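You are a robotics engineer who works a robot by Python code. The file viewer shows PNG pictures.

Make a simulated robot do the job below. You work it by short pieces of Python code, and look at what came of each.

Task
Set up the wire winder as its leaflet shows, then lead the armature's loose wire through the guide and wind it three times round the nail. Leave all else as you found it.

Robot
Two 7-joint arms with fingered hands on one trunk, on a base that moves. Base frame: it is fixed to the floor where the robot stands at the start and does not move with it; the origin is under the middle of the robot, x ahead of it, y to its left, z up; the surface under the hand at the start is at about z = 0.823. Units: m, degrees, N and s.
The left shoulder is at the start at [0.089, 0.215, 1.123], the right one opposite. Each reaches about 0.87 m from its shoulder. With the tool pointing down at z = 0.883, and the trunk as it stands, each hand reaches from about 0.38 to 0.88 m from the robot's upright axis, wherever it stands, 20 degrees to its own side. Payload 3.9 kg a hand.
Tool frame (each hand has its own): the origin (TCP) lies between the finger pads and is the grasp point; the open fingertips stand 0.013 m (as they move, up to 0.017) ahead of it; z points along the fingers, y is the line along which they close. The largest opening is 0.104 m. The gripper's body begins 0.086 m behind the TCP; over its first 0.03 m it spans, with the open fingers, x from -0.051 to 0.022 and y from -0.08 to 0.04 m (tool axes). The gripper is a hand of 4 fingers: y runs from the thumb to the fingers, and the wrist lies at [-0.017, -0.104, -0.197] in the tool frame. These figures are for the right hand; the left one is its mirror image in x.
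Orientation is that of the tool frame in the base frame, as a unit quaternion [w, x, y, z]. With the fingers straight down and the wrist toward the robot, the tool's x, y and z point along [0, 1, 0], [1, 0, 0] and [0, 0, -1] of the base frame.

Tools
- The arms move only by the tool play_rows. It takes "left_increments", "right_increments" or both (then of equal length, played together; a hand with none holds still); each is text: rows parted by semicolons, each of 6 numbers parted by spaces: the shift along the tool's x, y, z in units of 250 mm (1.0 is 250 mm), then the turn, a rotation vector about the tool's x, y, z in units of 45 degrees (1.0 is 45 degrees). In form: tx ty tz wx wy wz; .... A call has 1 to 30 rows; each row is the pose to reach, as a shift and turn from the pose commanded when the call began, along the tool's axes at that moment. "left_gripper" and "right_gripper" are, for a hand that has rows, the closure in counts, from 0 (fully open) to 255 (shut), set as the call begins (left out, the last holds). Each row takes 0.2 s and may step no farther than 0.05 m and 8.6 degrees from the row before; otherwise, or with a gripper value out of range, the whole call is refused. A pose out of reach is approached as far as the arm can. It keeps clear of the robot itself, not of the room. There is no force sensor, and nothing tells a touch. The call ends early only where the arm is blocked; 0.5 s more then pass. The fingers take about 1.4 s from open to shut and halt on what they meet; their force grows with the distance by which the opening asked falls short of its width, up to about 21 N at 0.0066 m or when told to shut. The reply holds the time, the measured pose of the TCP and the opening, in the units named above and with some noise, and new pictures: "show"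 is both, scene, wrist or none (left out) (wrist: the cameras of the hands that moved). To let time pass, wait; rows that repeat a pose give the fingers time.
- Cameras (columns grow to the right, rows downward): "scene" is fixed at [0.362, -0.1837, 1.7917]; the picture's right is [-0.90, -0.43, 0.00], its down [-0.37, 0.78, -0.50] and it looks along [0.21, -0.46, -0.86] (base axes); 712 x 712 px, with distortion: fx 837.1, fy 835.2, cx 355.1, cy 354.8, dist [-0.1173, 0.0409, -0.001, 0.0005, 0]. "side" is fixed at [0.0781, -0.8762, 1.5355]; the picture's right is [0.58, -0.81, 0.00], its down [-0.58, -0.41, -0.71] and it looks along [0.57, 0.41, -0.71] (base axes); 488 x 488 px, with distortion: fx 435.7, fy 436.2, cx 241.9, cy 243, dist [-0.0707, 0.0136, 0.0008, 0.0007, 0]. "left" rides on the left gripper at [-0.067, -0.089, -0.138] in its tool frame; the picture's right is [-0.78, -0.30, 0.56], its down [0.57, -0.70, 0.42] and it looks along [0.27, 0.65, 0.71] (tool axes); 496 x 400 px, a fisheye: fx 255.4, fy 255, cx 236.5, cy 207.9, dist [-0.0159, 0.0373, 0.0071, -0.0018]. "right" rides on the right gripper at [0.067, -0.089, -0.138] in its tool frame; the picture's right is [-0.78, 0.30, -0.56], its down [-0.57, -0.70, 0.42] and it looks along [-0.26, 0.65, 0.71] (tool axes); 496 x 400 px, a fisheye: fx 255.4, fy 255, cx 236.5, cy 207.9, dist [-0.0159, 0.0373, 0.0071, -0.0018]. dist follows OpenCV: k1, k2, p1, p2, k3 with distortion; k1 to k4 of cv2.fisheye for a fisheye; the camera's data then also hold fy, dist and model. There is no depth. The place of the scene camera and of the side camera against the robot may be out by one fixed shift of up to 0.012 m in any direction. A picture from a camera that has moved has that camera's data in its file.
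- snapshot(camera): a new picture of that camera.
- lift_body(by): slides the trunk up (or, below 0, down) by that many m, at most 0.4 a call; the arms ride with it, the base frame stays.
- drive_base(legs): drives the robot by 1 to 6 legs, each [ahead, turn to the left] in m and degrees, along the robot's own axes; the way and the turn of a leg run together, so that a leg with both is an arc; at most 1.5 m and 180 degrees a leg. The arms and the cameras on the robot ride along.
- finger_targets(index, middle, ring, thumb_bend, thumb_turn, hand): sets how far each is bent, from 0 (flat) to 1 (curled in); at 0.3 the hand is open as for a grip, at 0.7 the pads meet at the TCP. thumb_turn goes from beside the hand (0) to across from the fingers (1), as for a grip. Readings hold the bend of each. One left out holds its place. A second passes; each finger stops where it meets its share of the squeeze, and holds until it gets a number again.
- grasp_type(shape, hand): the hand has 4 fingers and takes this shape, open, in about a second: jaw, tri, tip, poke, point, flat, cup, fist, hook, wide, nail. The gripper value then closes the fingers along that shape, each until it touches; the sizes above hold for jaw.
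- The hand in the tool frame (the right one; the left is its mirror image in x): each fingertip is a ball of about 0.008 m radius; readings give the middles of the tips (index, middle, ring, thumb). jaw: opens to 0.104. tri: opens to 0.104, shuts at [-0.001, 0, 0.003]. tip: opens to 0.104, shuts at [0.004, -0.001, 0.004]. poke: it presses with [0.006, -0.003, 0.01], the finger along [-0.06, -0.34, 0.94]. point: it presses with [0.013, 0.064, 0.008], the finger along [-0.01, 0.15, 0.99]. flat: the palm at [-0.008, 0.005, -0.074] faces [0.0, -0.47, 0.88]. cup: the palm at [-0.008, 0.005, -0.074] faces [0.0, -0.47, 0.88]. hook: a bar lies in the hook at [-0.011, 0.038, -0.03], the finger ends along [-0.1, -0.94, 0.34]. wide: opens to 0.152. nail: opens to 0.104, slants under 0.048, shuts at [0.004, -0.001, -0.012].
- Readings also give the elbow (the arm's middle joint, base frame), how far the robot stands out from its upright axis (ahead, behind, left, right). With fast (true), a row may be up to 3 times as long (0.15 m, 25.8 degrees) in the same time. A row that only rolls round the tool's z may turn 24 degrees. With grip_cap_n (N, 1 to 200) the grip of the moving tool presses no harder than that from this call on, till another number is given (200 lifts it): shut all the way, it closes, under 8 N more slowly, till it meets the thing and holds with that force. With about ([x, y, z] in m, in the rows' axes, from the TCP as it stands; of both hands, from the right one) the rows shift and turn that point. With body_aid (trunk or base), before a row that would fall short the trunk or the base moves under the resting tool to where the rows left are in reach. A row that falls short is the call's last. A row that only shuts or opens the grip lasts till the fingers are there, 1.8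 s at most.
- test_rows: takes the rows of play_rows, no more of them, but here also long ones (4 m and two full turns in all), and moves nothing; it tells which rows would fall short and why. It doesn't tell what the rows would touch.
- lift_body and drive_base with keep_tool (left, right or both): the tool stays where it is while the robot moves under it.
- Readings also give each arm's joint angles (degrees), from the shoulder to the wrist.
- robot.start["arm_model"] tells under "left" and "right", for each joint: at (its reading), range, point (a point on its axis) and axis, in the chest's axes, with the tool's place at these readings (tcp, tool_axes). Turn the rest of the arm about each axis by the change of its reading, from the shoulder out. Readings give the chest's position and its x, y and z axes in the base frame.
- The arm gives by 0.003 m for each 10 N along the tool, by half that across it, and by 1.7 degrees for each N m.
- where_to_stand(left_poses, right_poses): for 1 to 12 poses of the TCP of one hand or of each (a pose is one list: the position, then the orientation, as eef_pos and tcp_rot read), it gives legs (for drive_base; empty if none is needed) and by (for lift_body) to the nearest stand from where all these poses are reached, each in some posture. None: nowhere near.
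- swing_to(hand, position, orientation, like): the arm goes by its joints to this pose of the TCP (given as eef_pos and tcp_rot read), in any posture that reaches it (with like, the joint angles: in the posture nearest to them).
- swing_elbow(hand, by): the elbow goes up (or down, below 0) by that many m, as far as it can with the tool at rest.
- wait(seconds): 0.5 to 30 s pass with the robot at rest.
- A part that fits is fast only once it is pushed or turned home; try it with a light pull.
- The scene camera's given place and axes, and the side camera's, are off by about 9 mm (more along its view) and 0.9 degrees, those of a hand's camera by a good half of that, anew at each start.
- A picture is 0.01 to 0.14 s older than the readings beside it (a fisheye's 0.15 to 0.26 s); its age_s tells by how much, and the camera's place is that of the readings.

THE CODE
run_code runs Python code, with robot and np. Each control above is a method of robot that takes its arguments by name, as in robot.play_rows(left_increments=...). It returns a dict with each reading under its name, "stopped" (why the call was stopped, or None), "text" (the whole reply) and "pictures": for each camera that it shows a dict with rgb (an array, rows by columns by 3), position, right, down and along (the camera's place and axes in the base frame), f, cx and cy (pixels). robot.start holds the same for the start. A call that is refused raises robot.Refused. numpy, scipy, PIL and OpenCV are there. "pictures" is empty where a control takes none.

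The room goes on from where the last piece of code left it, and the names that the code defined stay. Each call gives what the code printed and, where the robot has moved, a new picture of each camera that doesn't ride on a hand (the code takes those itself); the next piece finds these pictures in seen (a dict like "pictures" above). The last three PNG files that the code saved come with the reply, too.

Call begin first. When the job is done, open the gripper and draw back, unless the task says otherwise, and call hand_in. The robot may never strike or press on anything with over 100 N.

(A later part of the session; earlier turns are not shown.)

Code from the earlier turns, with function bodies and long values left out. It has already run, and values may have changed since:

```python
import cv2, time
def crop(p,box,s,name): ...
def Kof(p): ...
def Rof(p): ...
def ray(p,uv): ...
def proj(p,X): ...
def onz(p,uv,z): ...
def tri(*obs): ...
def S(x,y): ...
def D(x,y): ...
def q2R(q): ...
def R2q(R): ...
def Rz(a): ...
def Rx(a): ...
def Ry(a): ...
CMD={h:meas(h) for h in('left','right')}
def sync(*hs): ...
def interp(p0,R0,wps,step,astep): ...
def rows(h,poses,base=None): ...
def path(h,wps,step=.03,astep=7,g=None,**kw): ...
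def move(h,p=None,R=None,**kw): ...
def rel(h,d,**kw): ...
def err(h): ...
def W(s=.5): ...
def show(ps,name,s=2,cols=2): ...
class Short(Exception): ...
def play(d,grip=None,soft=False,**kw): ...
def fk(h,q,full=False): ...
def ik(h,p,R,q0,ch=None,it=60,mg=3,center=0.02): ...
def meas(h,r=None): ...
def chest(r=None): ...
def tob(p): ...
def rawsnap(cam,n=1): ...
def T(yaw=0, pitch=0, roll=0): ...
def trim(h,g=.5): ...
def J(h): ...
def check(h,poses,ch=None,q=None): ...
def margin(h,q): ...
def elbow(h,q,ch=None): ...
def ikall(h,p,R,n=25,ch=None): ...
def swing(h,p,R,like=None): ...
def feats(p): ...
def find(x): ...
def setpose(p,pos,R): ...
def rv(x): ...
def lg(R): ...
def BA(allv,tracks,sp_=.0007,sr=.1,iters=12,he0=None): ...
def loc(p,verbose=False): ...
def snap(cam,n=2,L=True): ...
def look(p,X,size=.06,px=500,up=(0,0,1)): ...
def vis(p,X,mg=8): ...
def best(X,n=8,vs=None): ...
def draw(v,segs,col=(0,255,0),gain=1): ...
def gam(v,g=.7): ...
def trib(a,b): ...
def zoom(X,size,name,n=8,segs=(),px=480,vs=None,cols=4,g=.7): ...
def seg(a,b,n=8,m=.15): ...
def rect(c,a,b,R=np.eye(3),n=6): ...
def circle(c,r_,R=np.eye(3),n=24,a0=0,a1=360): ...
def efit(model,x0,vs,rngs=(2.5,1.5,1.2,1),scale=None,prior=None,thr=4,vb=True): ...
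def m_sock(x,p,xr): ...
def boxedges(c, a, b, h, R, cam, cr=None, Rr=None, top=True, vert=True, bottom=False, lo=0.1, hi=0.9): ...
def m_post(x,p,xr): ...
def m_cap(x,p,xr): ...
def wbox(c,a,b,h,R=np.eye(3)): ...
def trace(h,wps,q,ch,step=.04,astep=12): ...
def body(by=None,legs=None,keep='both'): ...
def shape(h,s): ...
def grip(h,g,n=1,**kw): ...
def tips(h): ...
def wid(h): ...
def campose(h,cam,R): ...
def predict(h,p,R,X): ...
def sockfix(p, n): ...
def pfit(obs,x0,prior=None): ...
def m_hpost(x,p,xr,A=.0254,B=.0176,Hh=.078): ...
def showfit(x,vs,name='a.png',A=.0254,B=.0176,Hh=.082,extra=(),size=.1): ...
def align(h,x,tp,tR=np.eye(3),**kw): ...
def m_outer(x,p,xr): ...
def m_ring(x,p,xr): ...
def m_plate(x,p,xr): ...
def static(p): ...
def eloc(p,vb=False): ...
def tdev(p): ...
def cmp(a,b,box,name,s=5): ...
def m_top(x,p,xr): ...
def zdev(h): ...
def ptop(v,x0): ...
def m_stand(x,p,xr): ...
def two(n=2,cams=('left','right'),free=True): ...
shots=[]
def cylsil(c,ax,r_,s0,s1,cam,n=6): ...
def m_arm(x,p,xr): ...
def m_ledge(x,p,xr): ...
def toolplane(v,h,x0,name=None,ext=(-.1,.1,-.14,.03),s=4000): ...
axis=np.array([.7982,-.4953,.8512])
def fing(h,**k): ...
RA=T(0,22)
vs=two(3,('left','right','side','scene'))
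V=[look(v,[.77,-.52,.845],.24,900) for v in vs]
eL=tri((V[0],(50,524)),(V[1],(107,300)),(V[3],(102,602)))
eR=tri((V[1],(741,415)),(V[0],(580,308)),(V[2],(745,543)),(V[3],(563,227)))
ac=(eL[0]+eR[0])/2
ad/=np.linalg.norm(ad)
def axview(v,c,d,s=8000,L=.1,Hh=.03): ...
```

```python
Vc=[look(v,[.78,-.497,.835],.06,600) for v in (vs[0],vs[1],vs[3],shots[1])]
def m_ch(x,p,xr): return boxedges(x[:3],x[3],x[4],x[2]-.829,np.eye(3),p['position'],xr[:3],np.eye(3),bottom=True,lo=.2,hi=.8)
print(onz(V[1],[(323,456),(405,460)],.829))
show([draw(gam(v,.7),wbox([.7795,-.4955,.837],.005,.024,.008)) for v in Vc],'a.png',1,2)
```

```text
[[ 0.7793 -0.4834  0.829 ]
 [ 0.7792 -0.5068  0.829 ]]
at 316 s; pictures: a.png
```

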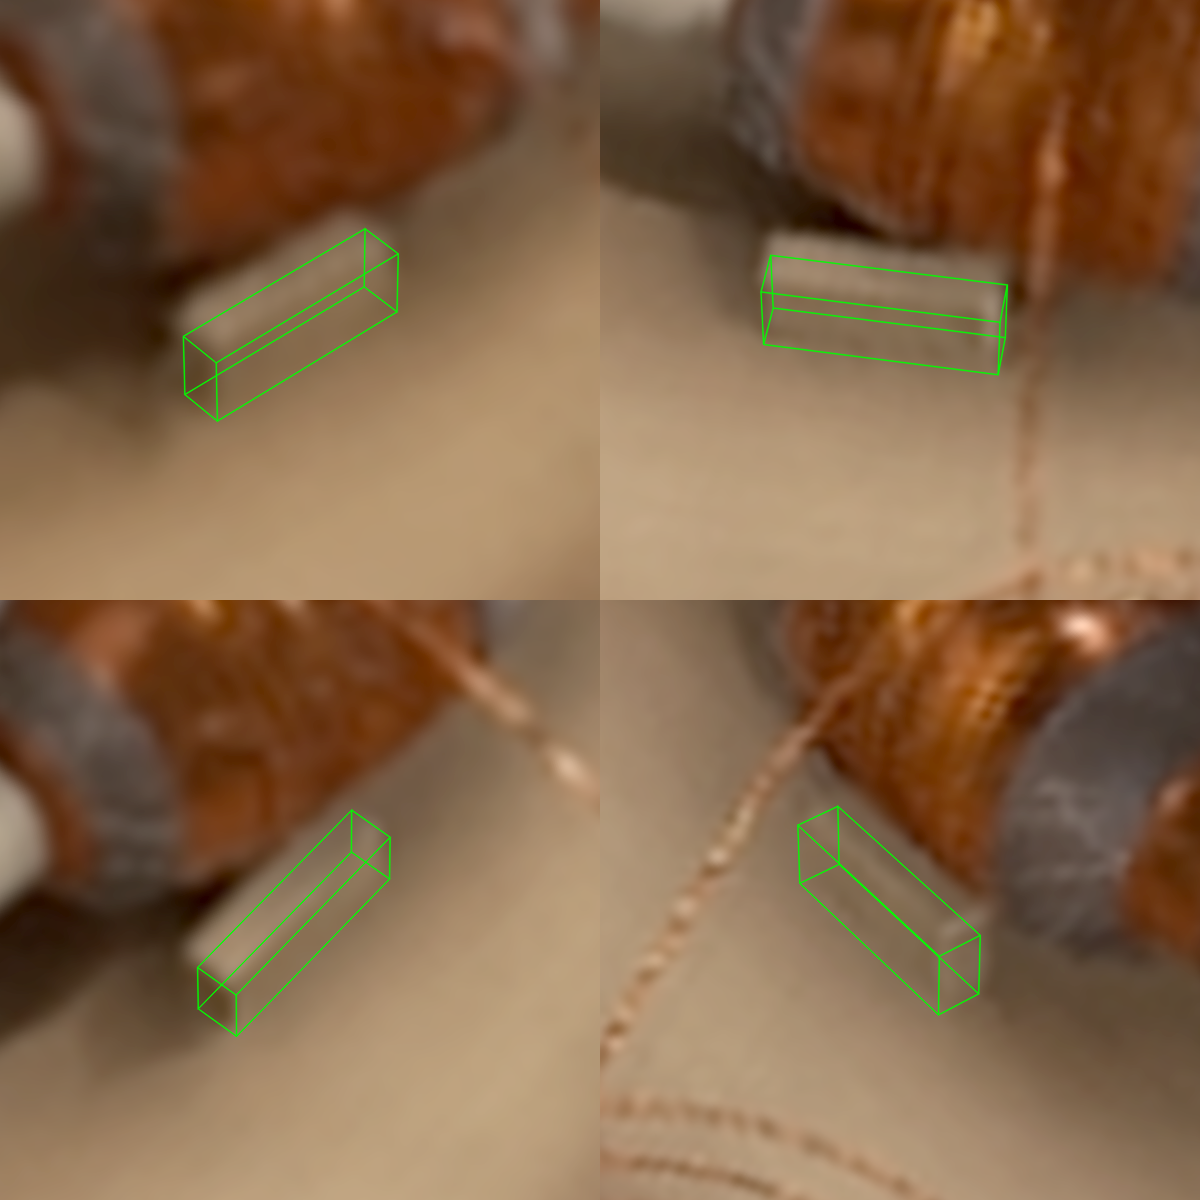

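```python
shape('right','tri');grip('right',146,grip_cap_n=200);W(.5);print(wid('right'),tips('right').ravel()*1e3)
z_=np.array([np.sin(np.radians(28)),0,-np.cos(np.radians(28))]);z_-=ad*(z_@ad);z_/=np.linalg.norm(z_)
RA=np.c_[ad,np.cross(z_,ad),z_];print(RA)
pg=ac-ad*.0125-z_*.0045
path('right',[(pg-z_*.08,RA),(pg-z_*.04,RA)],step=.02);W(.5);print(tdev(snap('right',2)),J('right'))
for d in(.02,.008,.003,0):
    move('right',pg-z_*d,RA,step=.005);W(.5);pr0=snap('right',1);print(d,tdev(pr0),tips('right')[[0,1,3]].ravel()*1e3)
vs=two(3,('left','right','side'))
show([gam(look(v,ac+[0,0,.015],.16,640),.6) for v in vs],'a.png',1,3)
```

```text
0.0442 [  9.8  29.6   3.8 -11.8  30.1   3.7 -30.2  -7.4 -54.3   0.4 -30.5   2.9]
[[ 0.0809  0.8759  0.4756]
 [ 0.99   -0.1258  0.0633]
 [ 0.1153  0.4657 -0.8774]]
(array([-0.6,  0. ,  0.3]), array([-0.16,  0.12, -0.14])) [28.1, 28.0, -52.8, 70.4, -32.4, -38.4, 97.9]
0.02 (array([-0.4, -0.4,  0.6]), array([-0.19,  0.2 , -0.16])) [  9.8  29.6   3.8 -11.8  30.1   3.7   0.4 -30.5   2.9]
0.008 (array([-0.2, -0. ,  1.1]), array([-0.15,  0.16, -0.17])) [  9.8  29.6   3.8 -11.8  30.1   3.7   0.4 -30.5   2.9]
0.003 (array([-0.9, -0.3,  0.5]), array([-0.21,  0.2 , -0.14])) [  9.8  29.6   3.8 -11.8  30.1   3.7   0.4 -30.5   2.9]
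0 (array([-0.3, -0.1,  1.9]), array([-0.1 ,  0.27, -0.2 ])) [  9.8  29.6   3.8 -11.8  30.1   3.7   0.3 -30.    2.9]
at 327 s; pictures: scene, side, a.png
```

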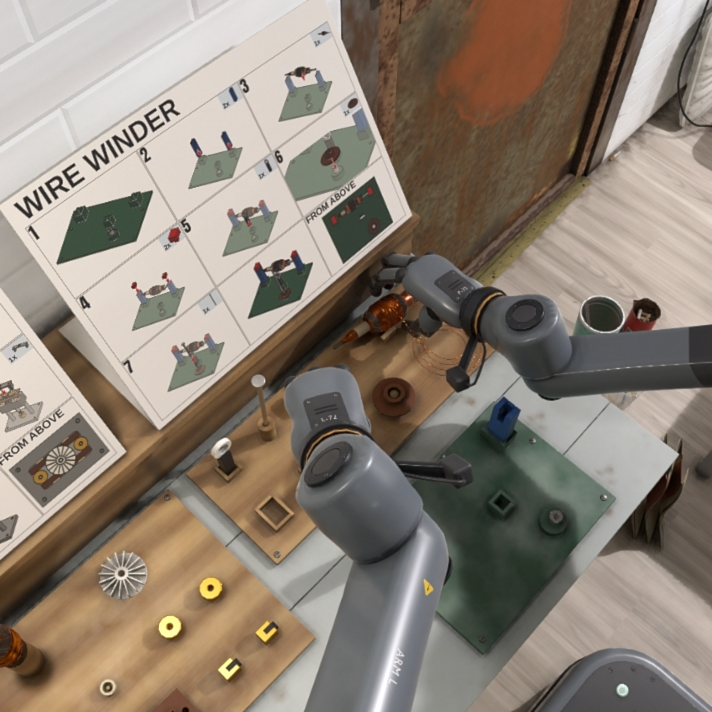

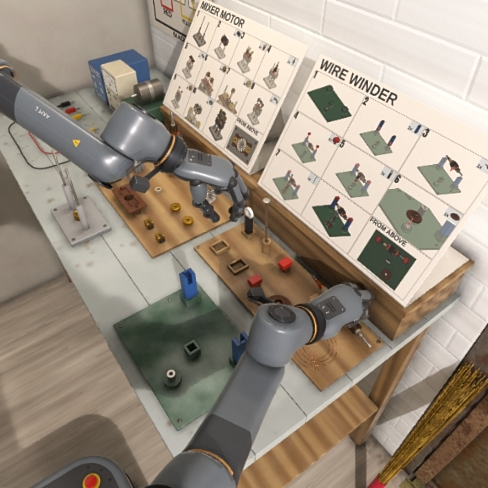

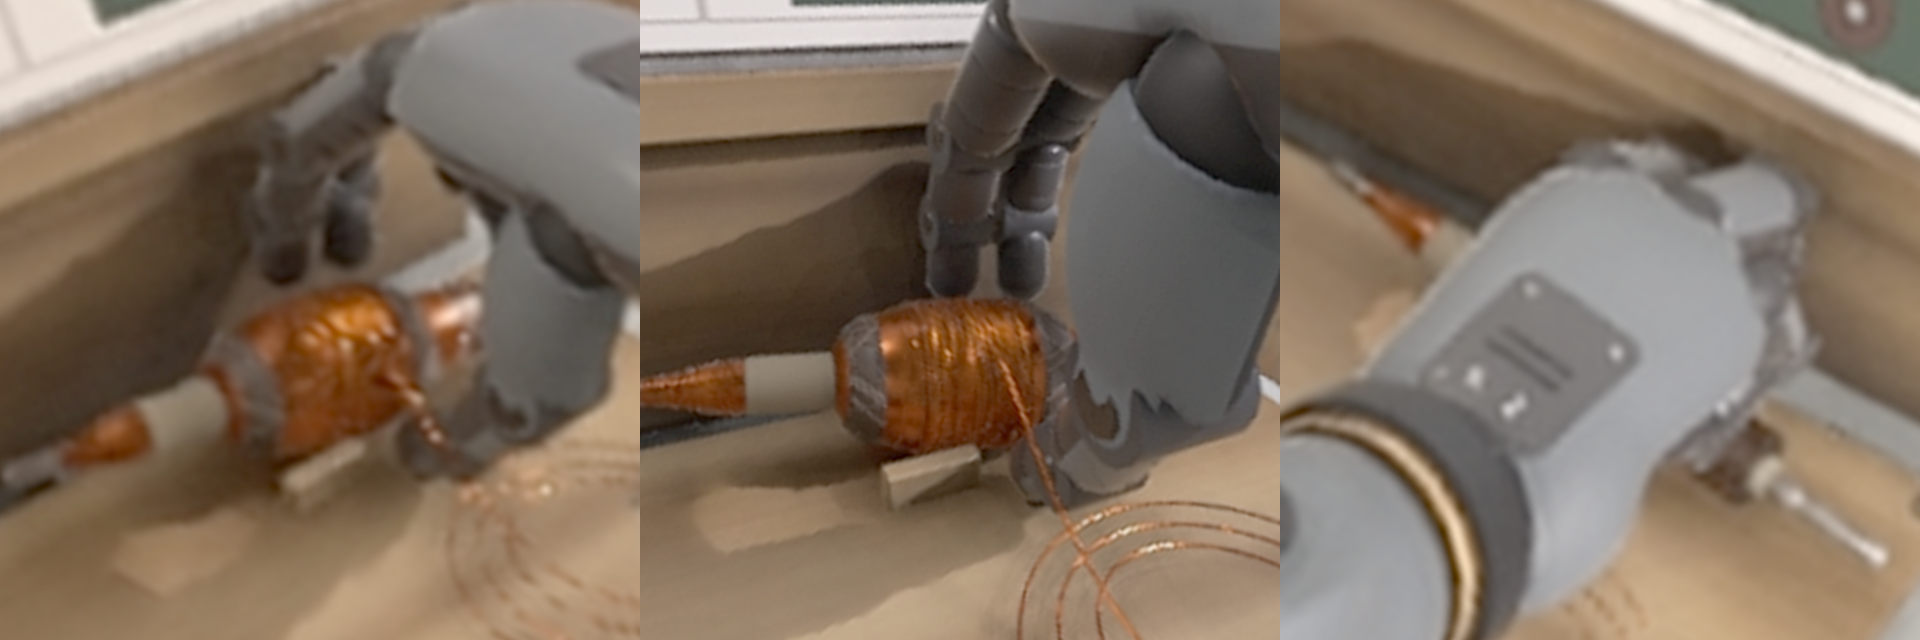

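```python
rel('right',ad*.005,step=.002)
grip('right',255,n=3,grip_cap_n=18);W(.5);print(wid('right'),tips('right')[[0,1,3]].ravel()*1e3)
p0=snap('right',2);print(tdev(p0))
rel('right',[-.001,0,.006],step=.002);W(.5);print(wid('right'),tips('right')[[0,1,3]].ravel()*1e3)
p1=snap('right',2);print(tdev(p1))
W(2);p2=snap('right',2);print(wid('right'),tips('right')[[0,1,3]].ravel()*1e3)
cmp(p0,p1,(110,170,330,350),'a.png',3);cmp(p1,p2,(110,170,330,350),'b.png',3)
```

```text
0.0274 [  8.6  24.    4.2 -11.1  21.7   4.1  -1.3 -24.1   3.4]
(array([-0.3, -0.5,  0.8]), array([-0.15,  0.16, -0.24]))
0.0261 [  9.4  23.    4.8 -11.1  21.7   4.1  -1.3 -24.1   3.4]
(array([ 0.1,  0.1, -1.4]), array([-0.22,  0.27, -0.17]))
0.0261 [  9.4  23.    4.8 -11.1  21.7   4.1  -1.3 -24.1   3.4]
at 334 s; pictures: scene, side, a.png, b.png
```

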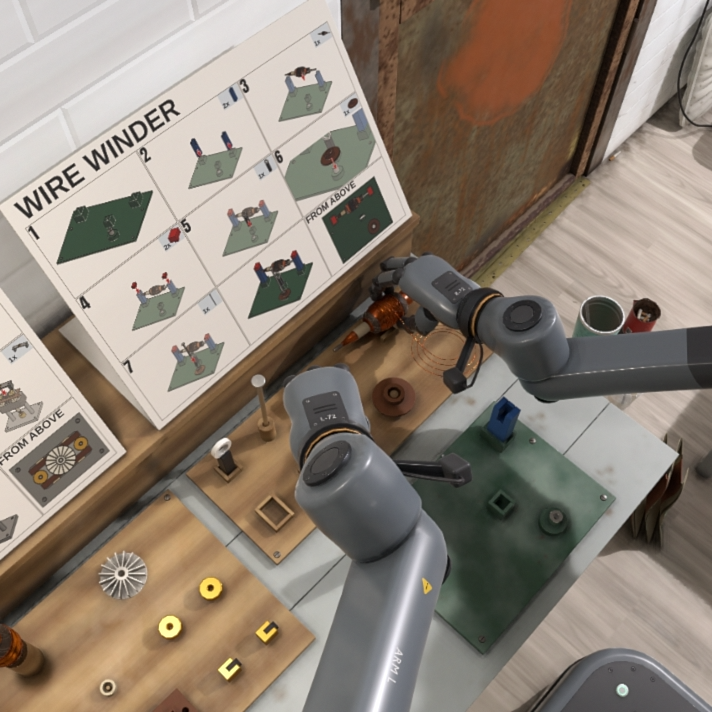

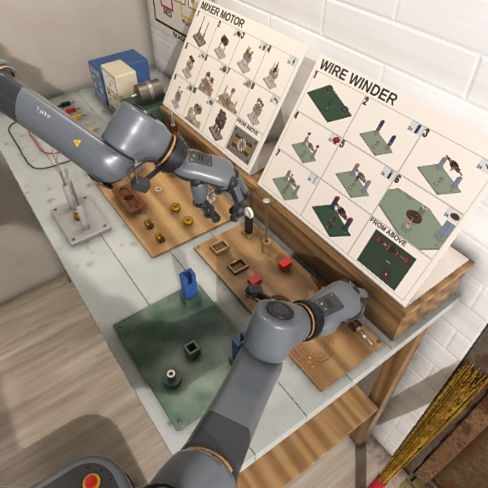

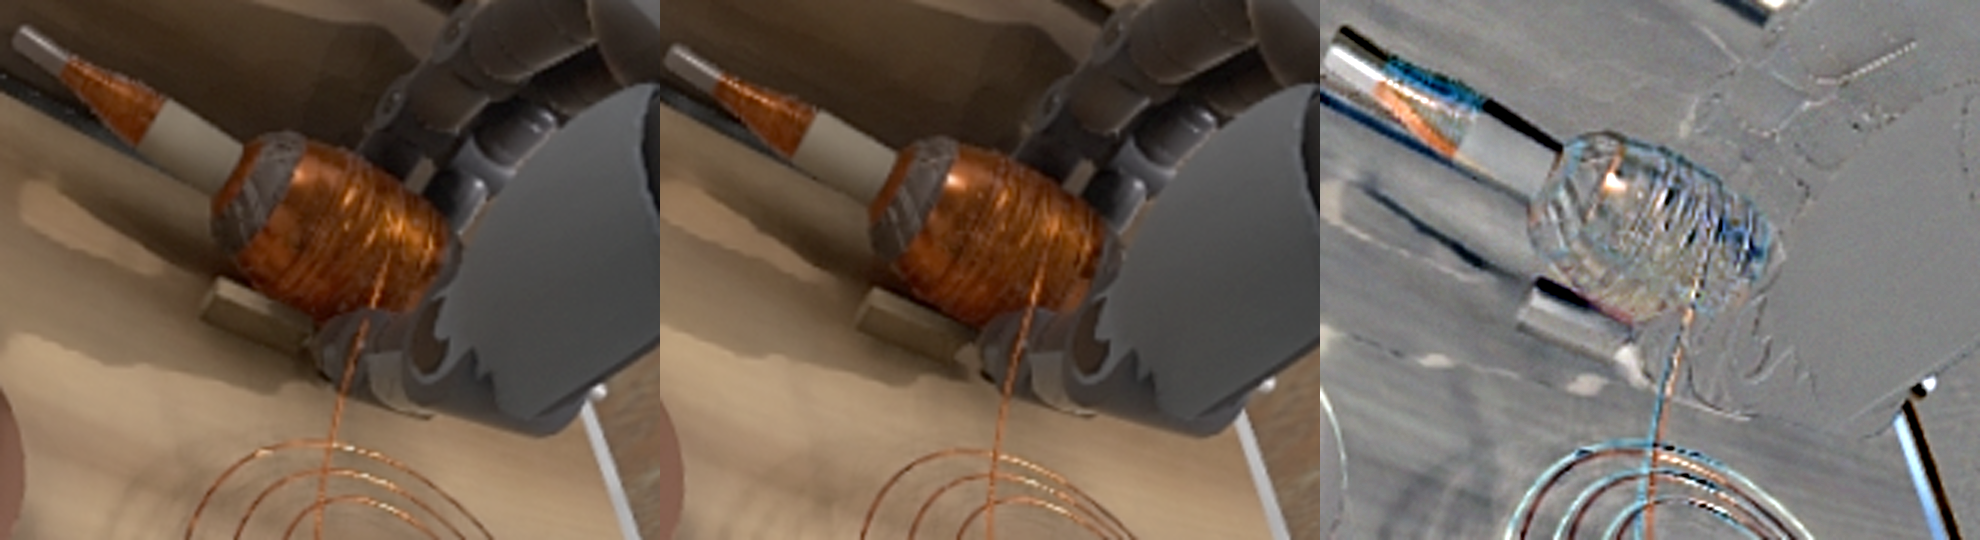

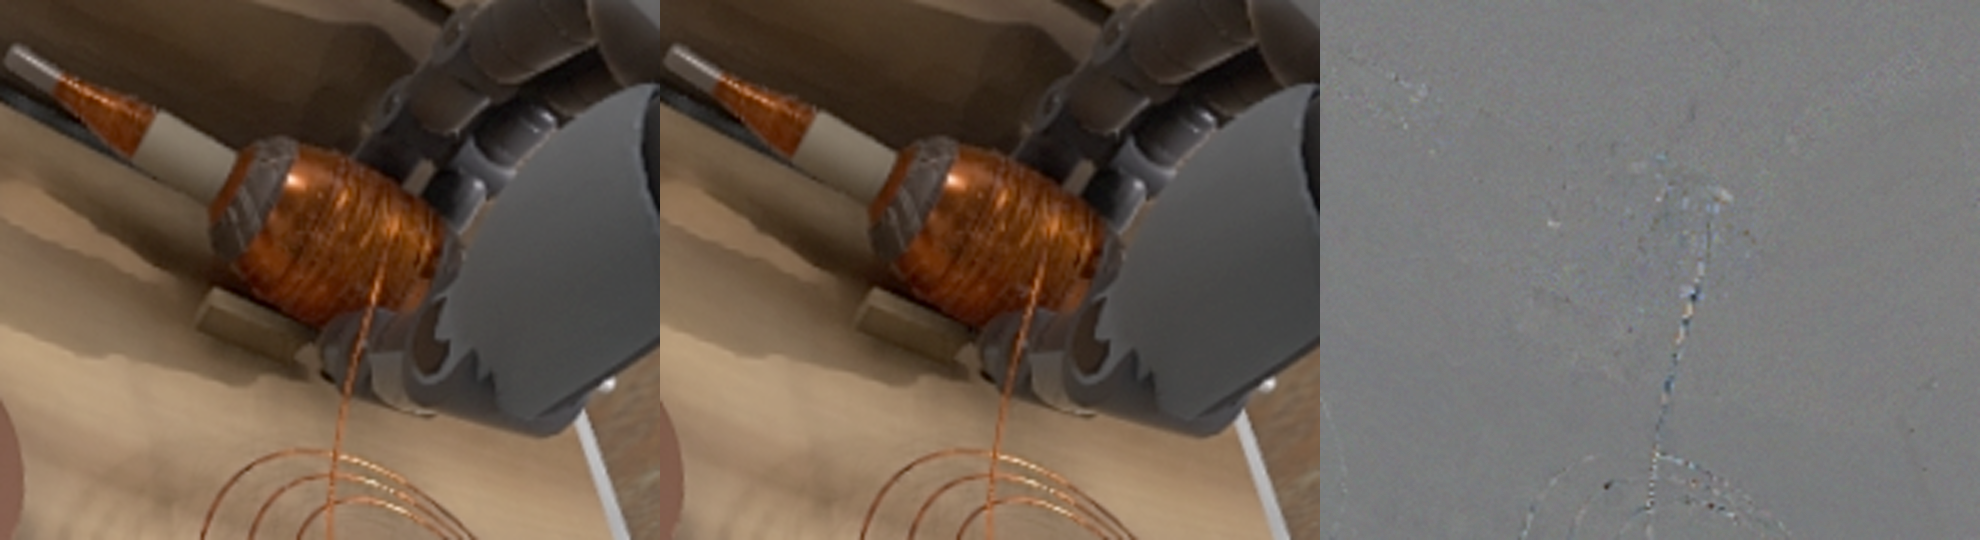

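```python
rel('right',[-.002,0,.006],step=.002);W(.7);p3=snap('right',2);print(tdev(p3),wid('right'),tips('right')[[0,1,3]].ravel()*1e3)
cmp(p2,p3,(110,170,330,350),'a.png',3)
```

```text
(array([-0.1, -0.3,  0.2]), array([-0.23,  0.26, -0.14])) 0.0255 [  9.4  23.    4.8 -11.1  21.7   4.1  -1.3 -24.1   3.4]
at 336 s; pictures: scene, side, a.png
```

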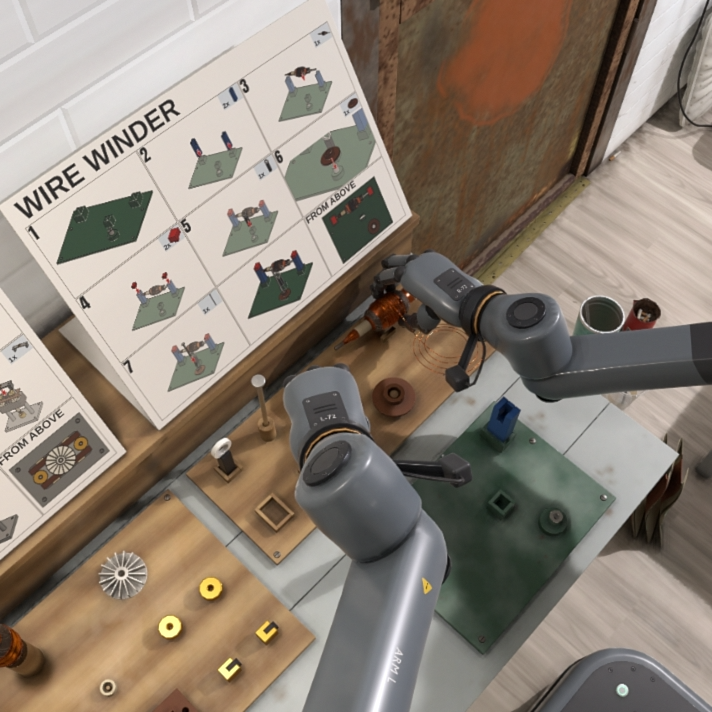

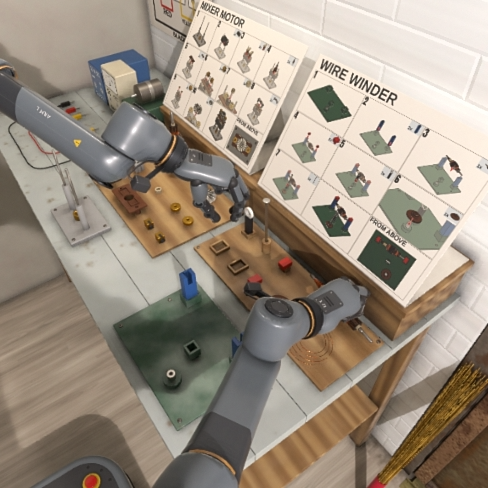

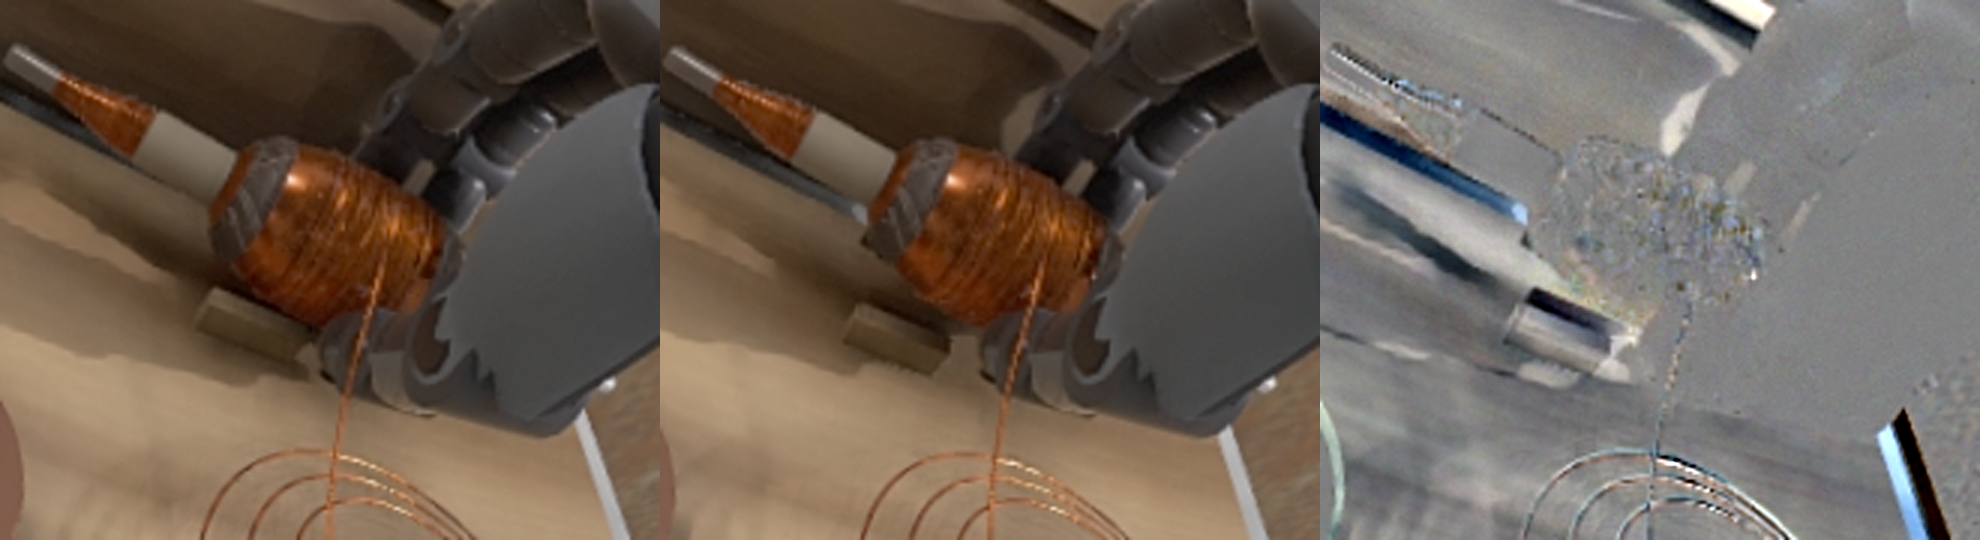

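```python
rel('right',[-.012,0,.025],step=.005);rel('right',[-.02,0,.04],step=.008);W(1.5)
vs=two(4,('left','right','side','scene'));print(wid('right'))
cmp(p3,vs[1],(110,170,330,390),'a.png',3)
show([gam(look(v,CMD['right'][0]+[-.05,-.01,-.02],.24,900),.7) for v in vs],'b.png',1,2)
```

```text
0.0255
at 341 s; pictures: scene, side, a.png, b.png
```

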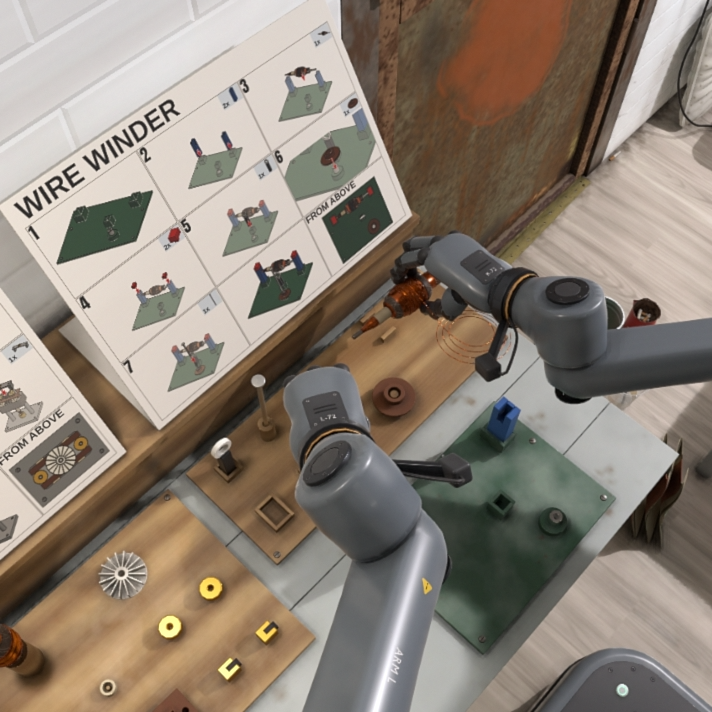

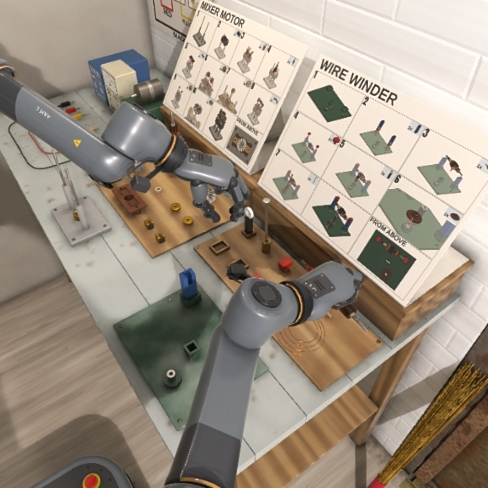

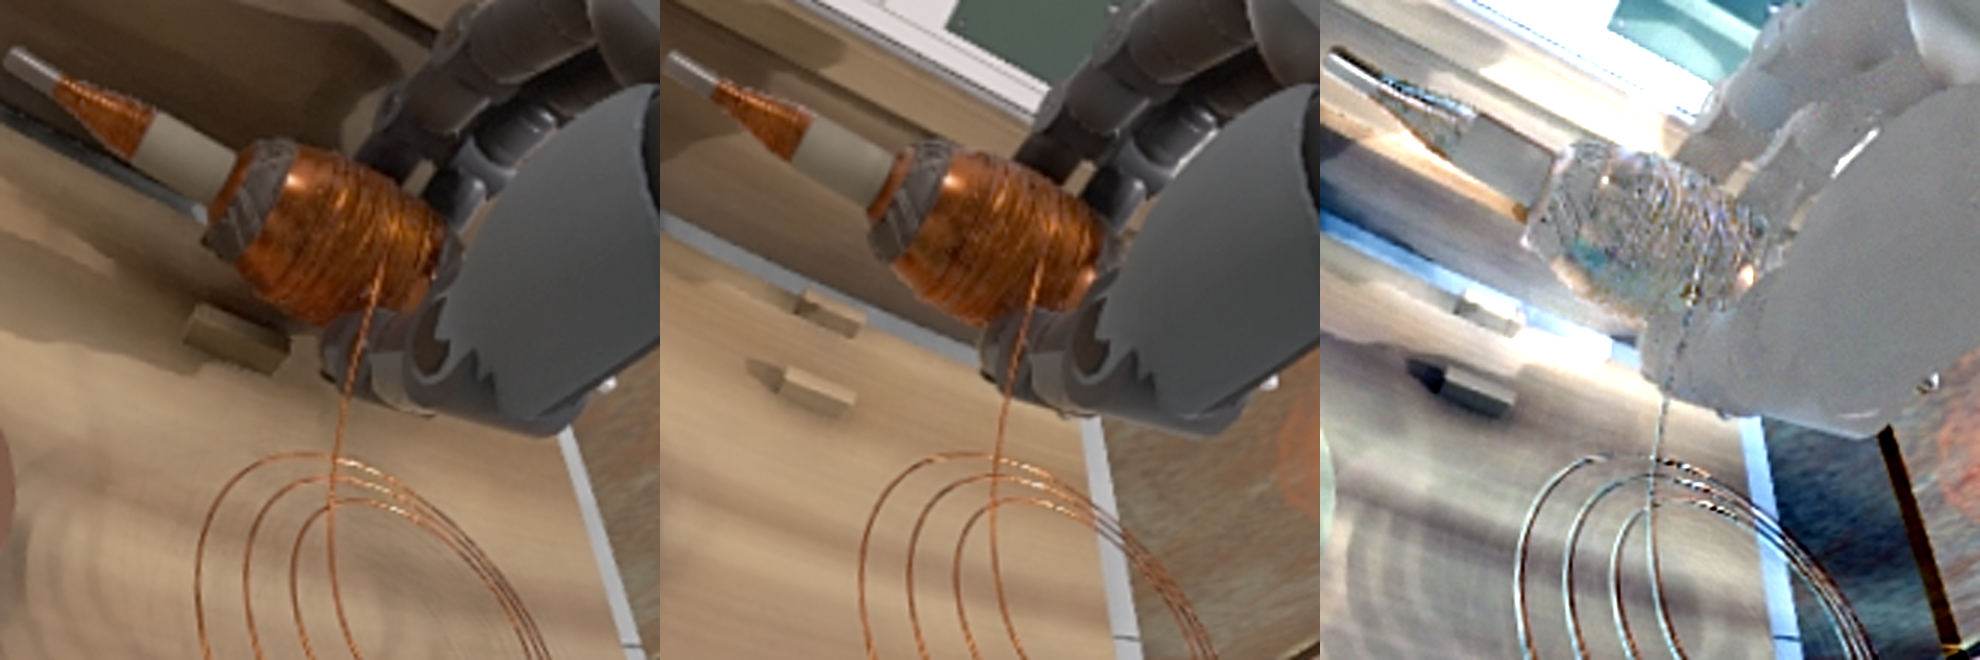

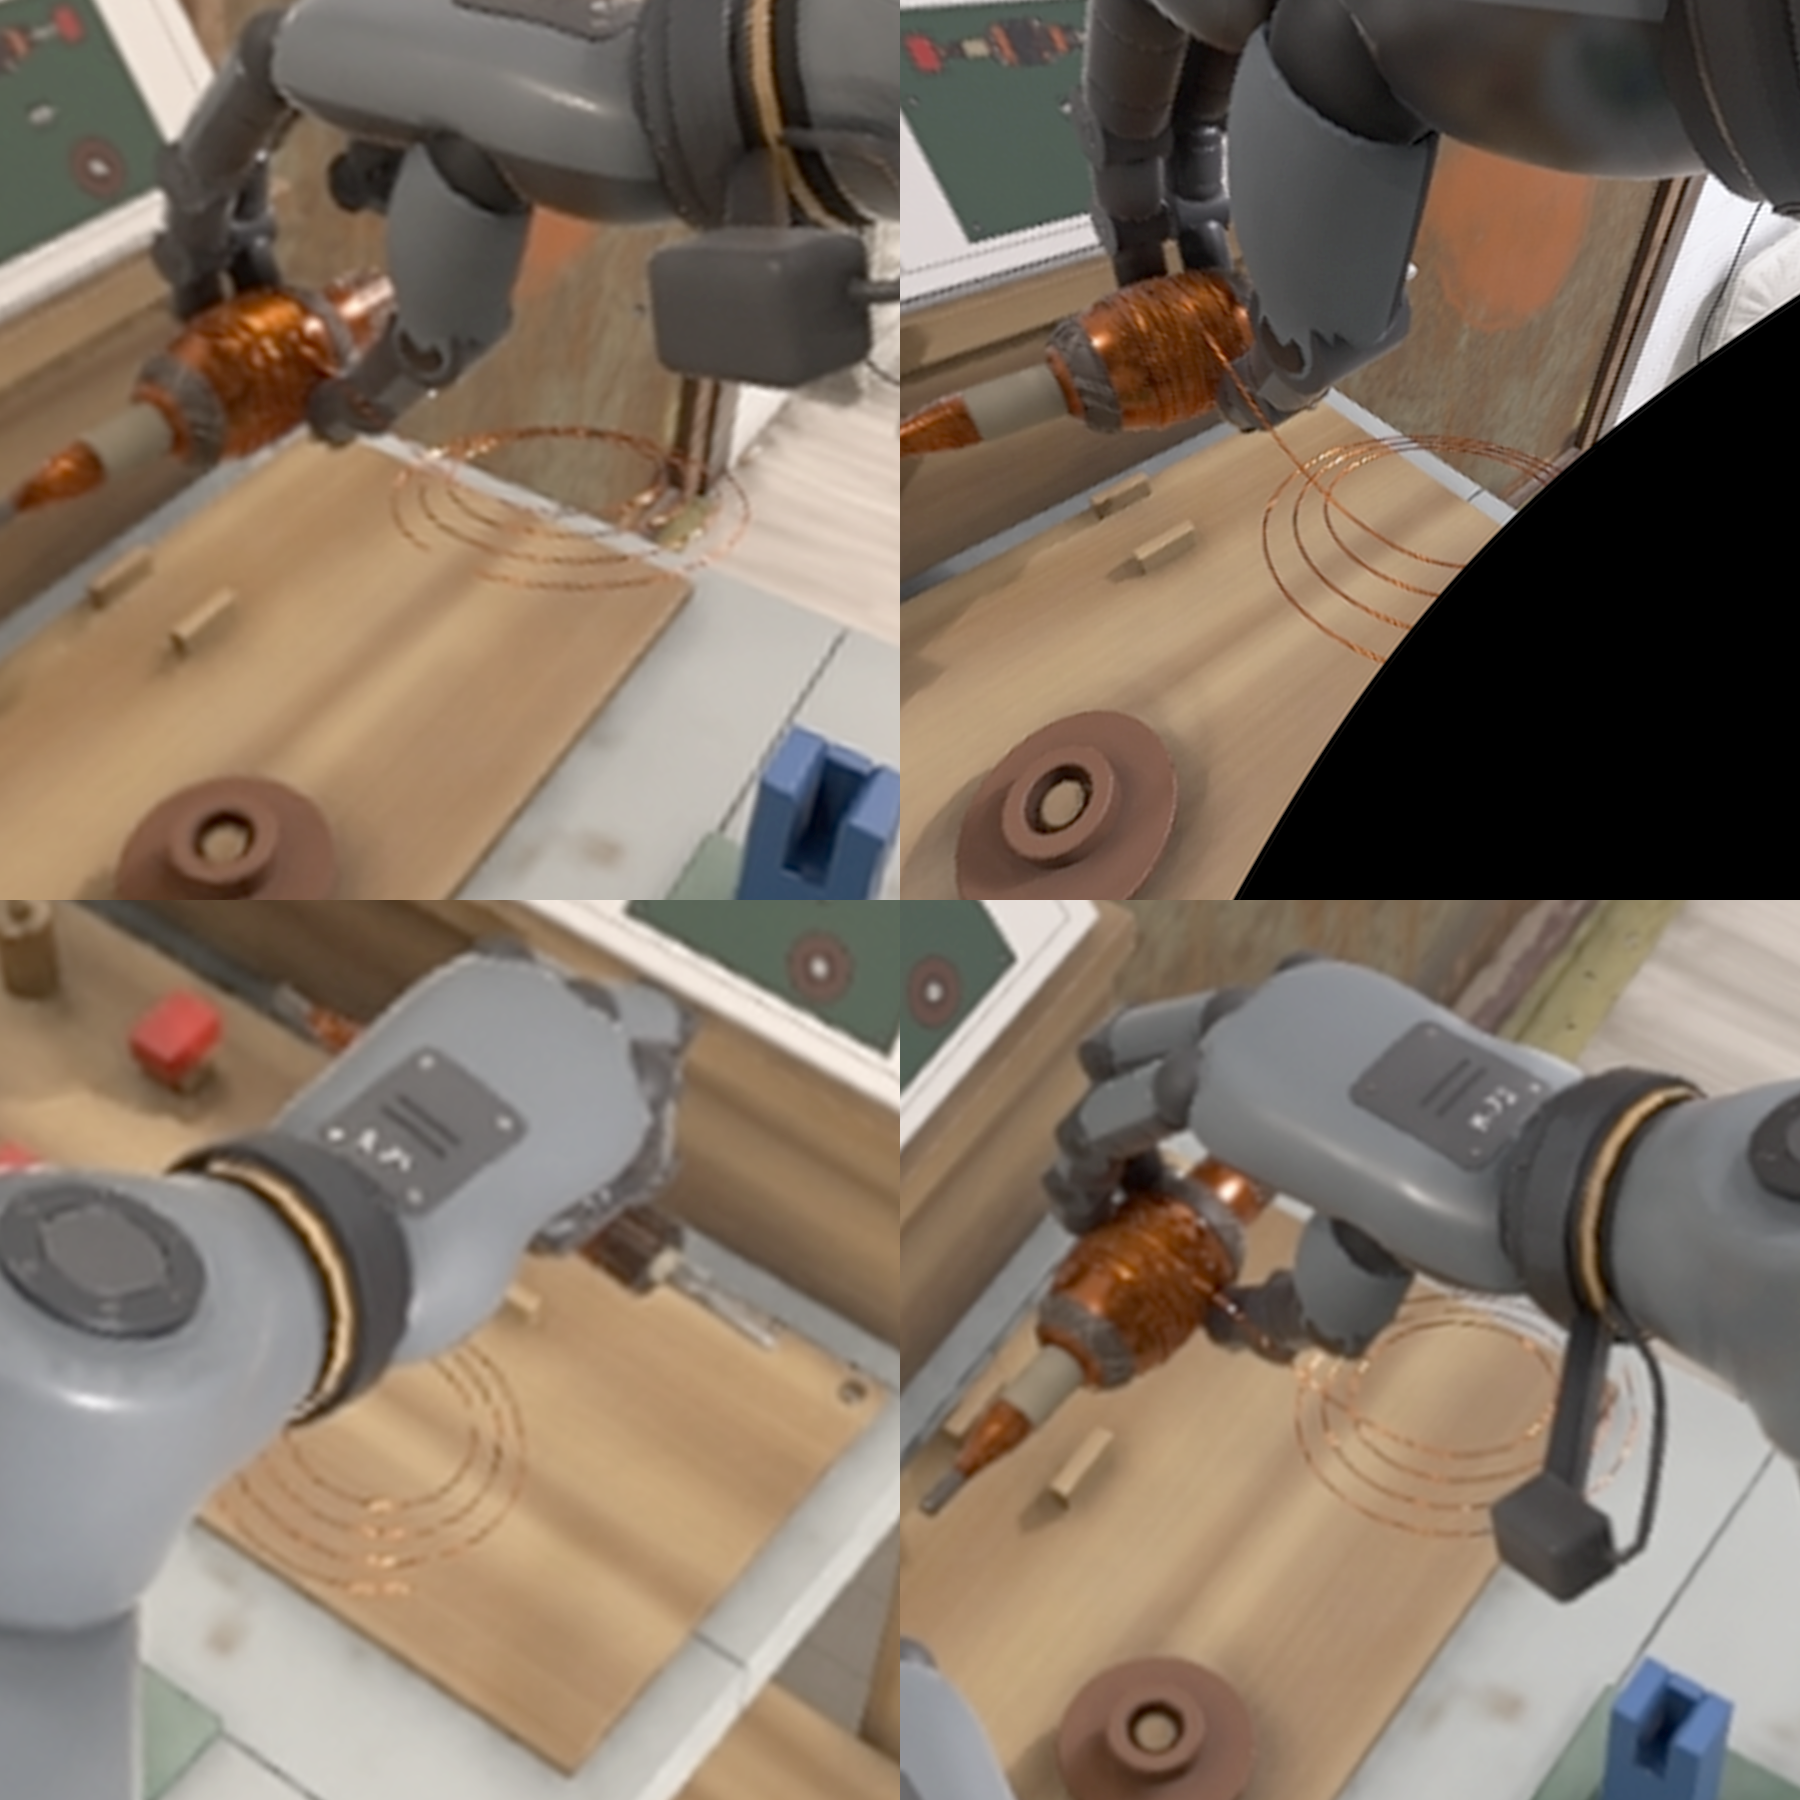

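```python
R_=T(-25,10);pL=campose('left',[.49,-.20,1.06],R_);print(pL,predict('left',pL,R_,[[.586,-.309,.91],[.586,-.483,.91],[.48,-.43,.87]]))
path('left',[([.62,-.20,1.03],R_),(pL,R_)])
RA2=T(0,30)
path('right',[([.74,-.515,.985],RA),([.66,-.45,.985],RA2),([.584,-.4035,.985],RA2)],step=.012);W(.5)
move('right',[.584,-.4035,.945],step=.008);W(1);print(J('right'),wid('right'))
vs=two(3,('left','right','side','scene'))
V=[look(v,[.57,-.396,.925],.26,900) for v in vs];show([gam(v,.7) for v in V],'a.png',1,2)
```

```text
[ 0.6164 -0.1905  0.9443] [[378.1677 163.7571]
 [435.9311  51.9024]
 [533.8008 124.0958]]
[16.7, 28.6, -67.6, 106.1, -41.7, -70.4, 87.3] 0.0261
at 351 s; pictures: scene, side, a.png
```

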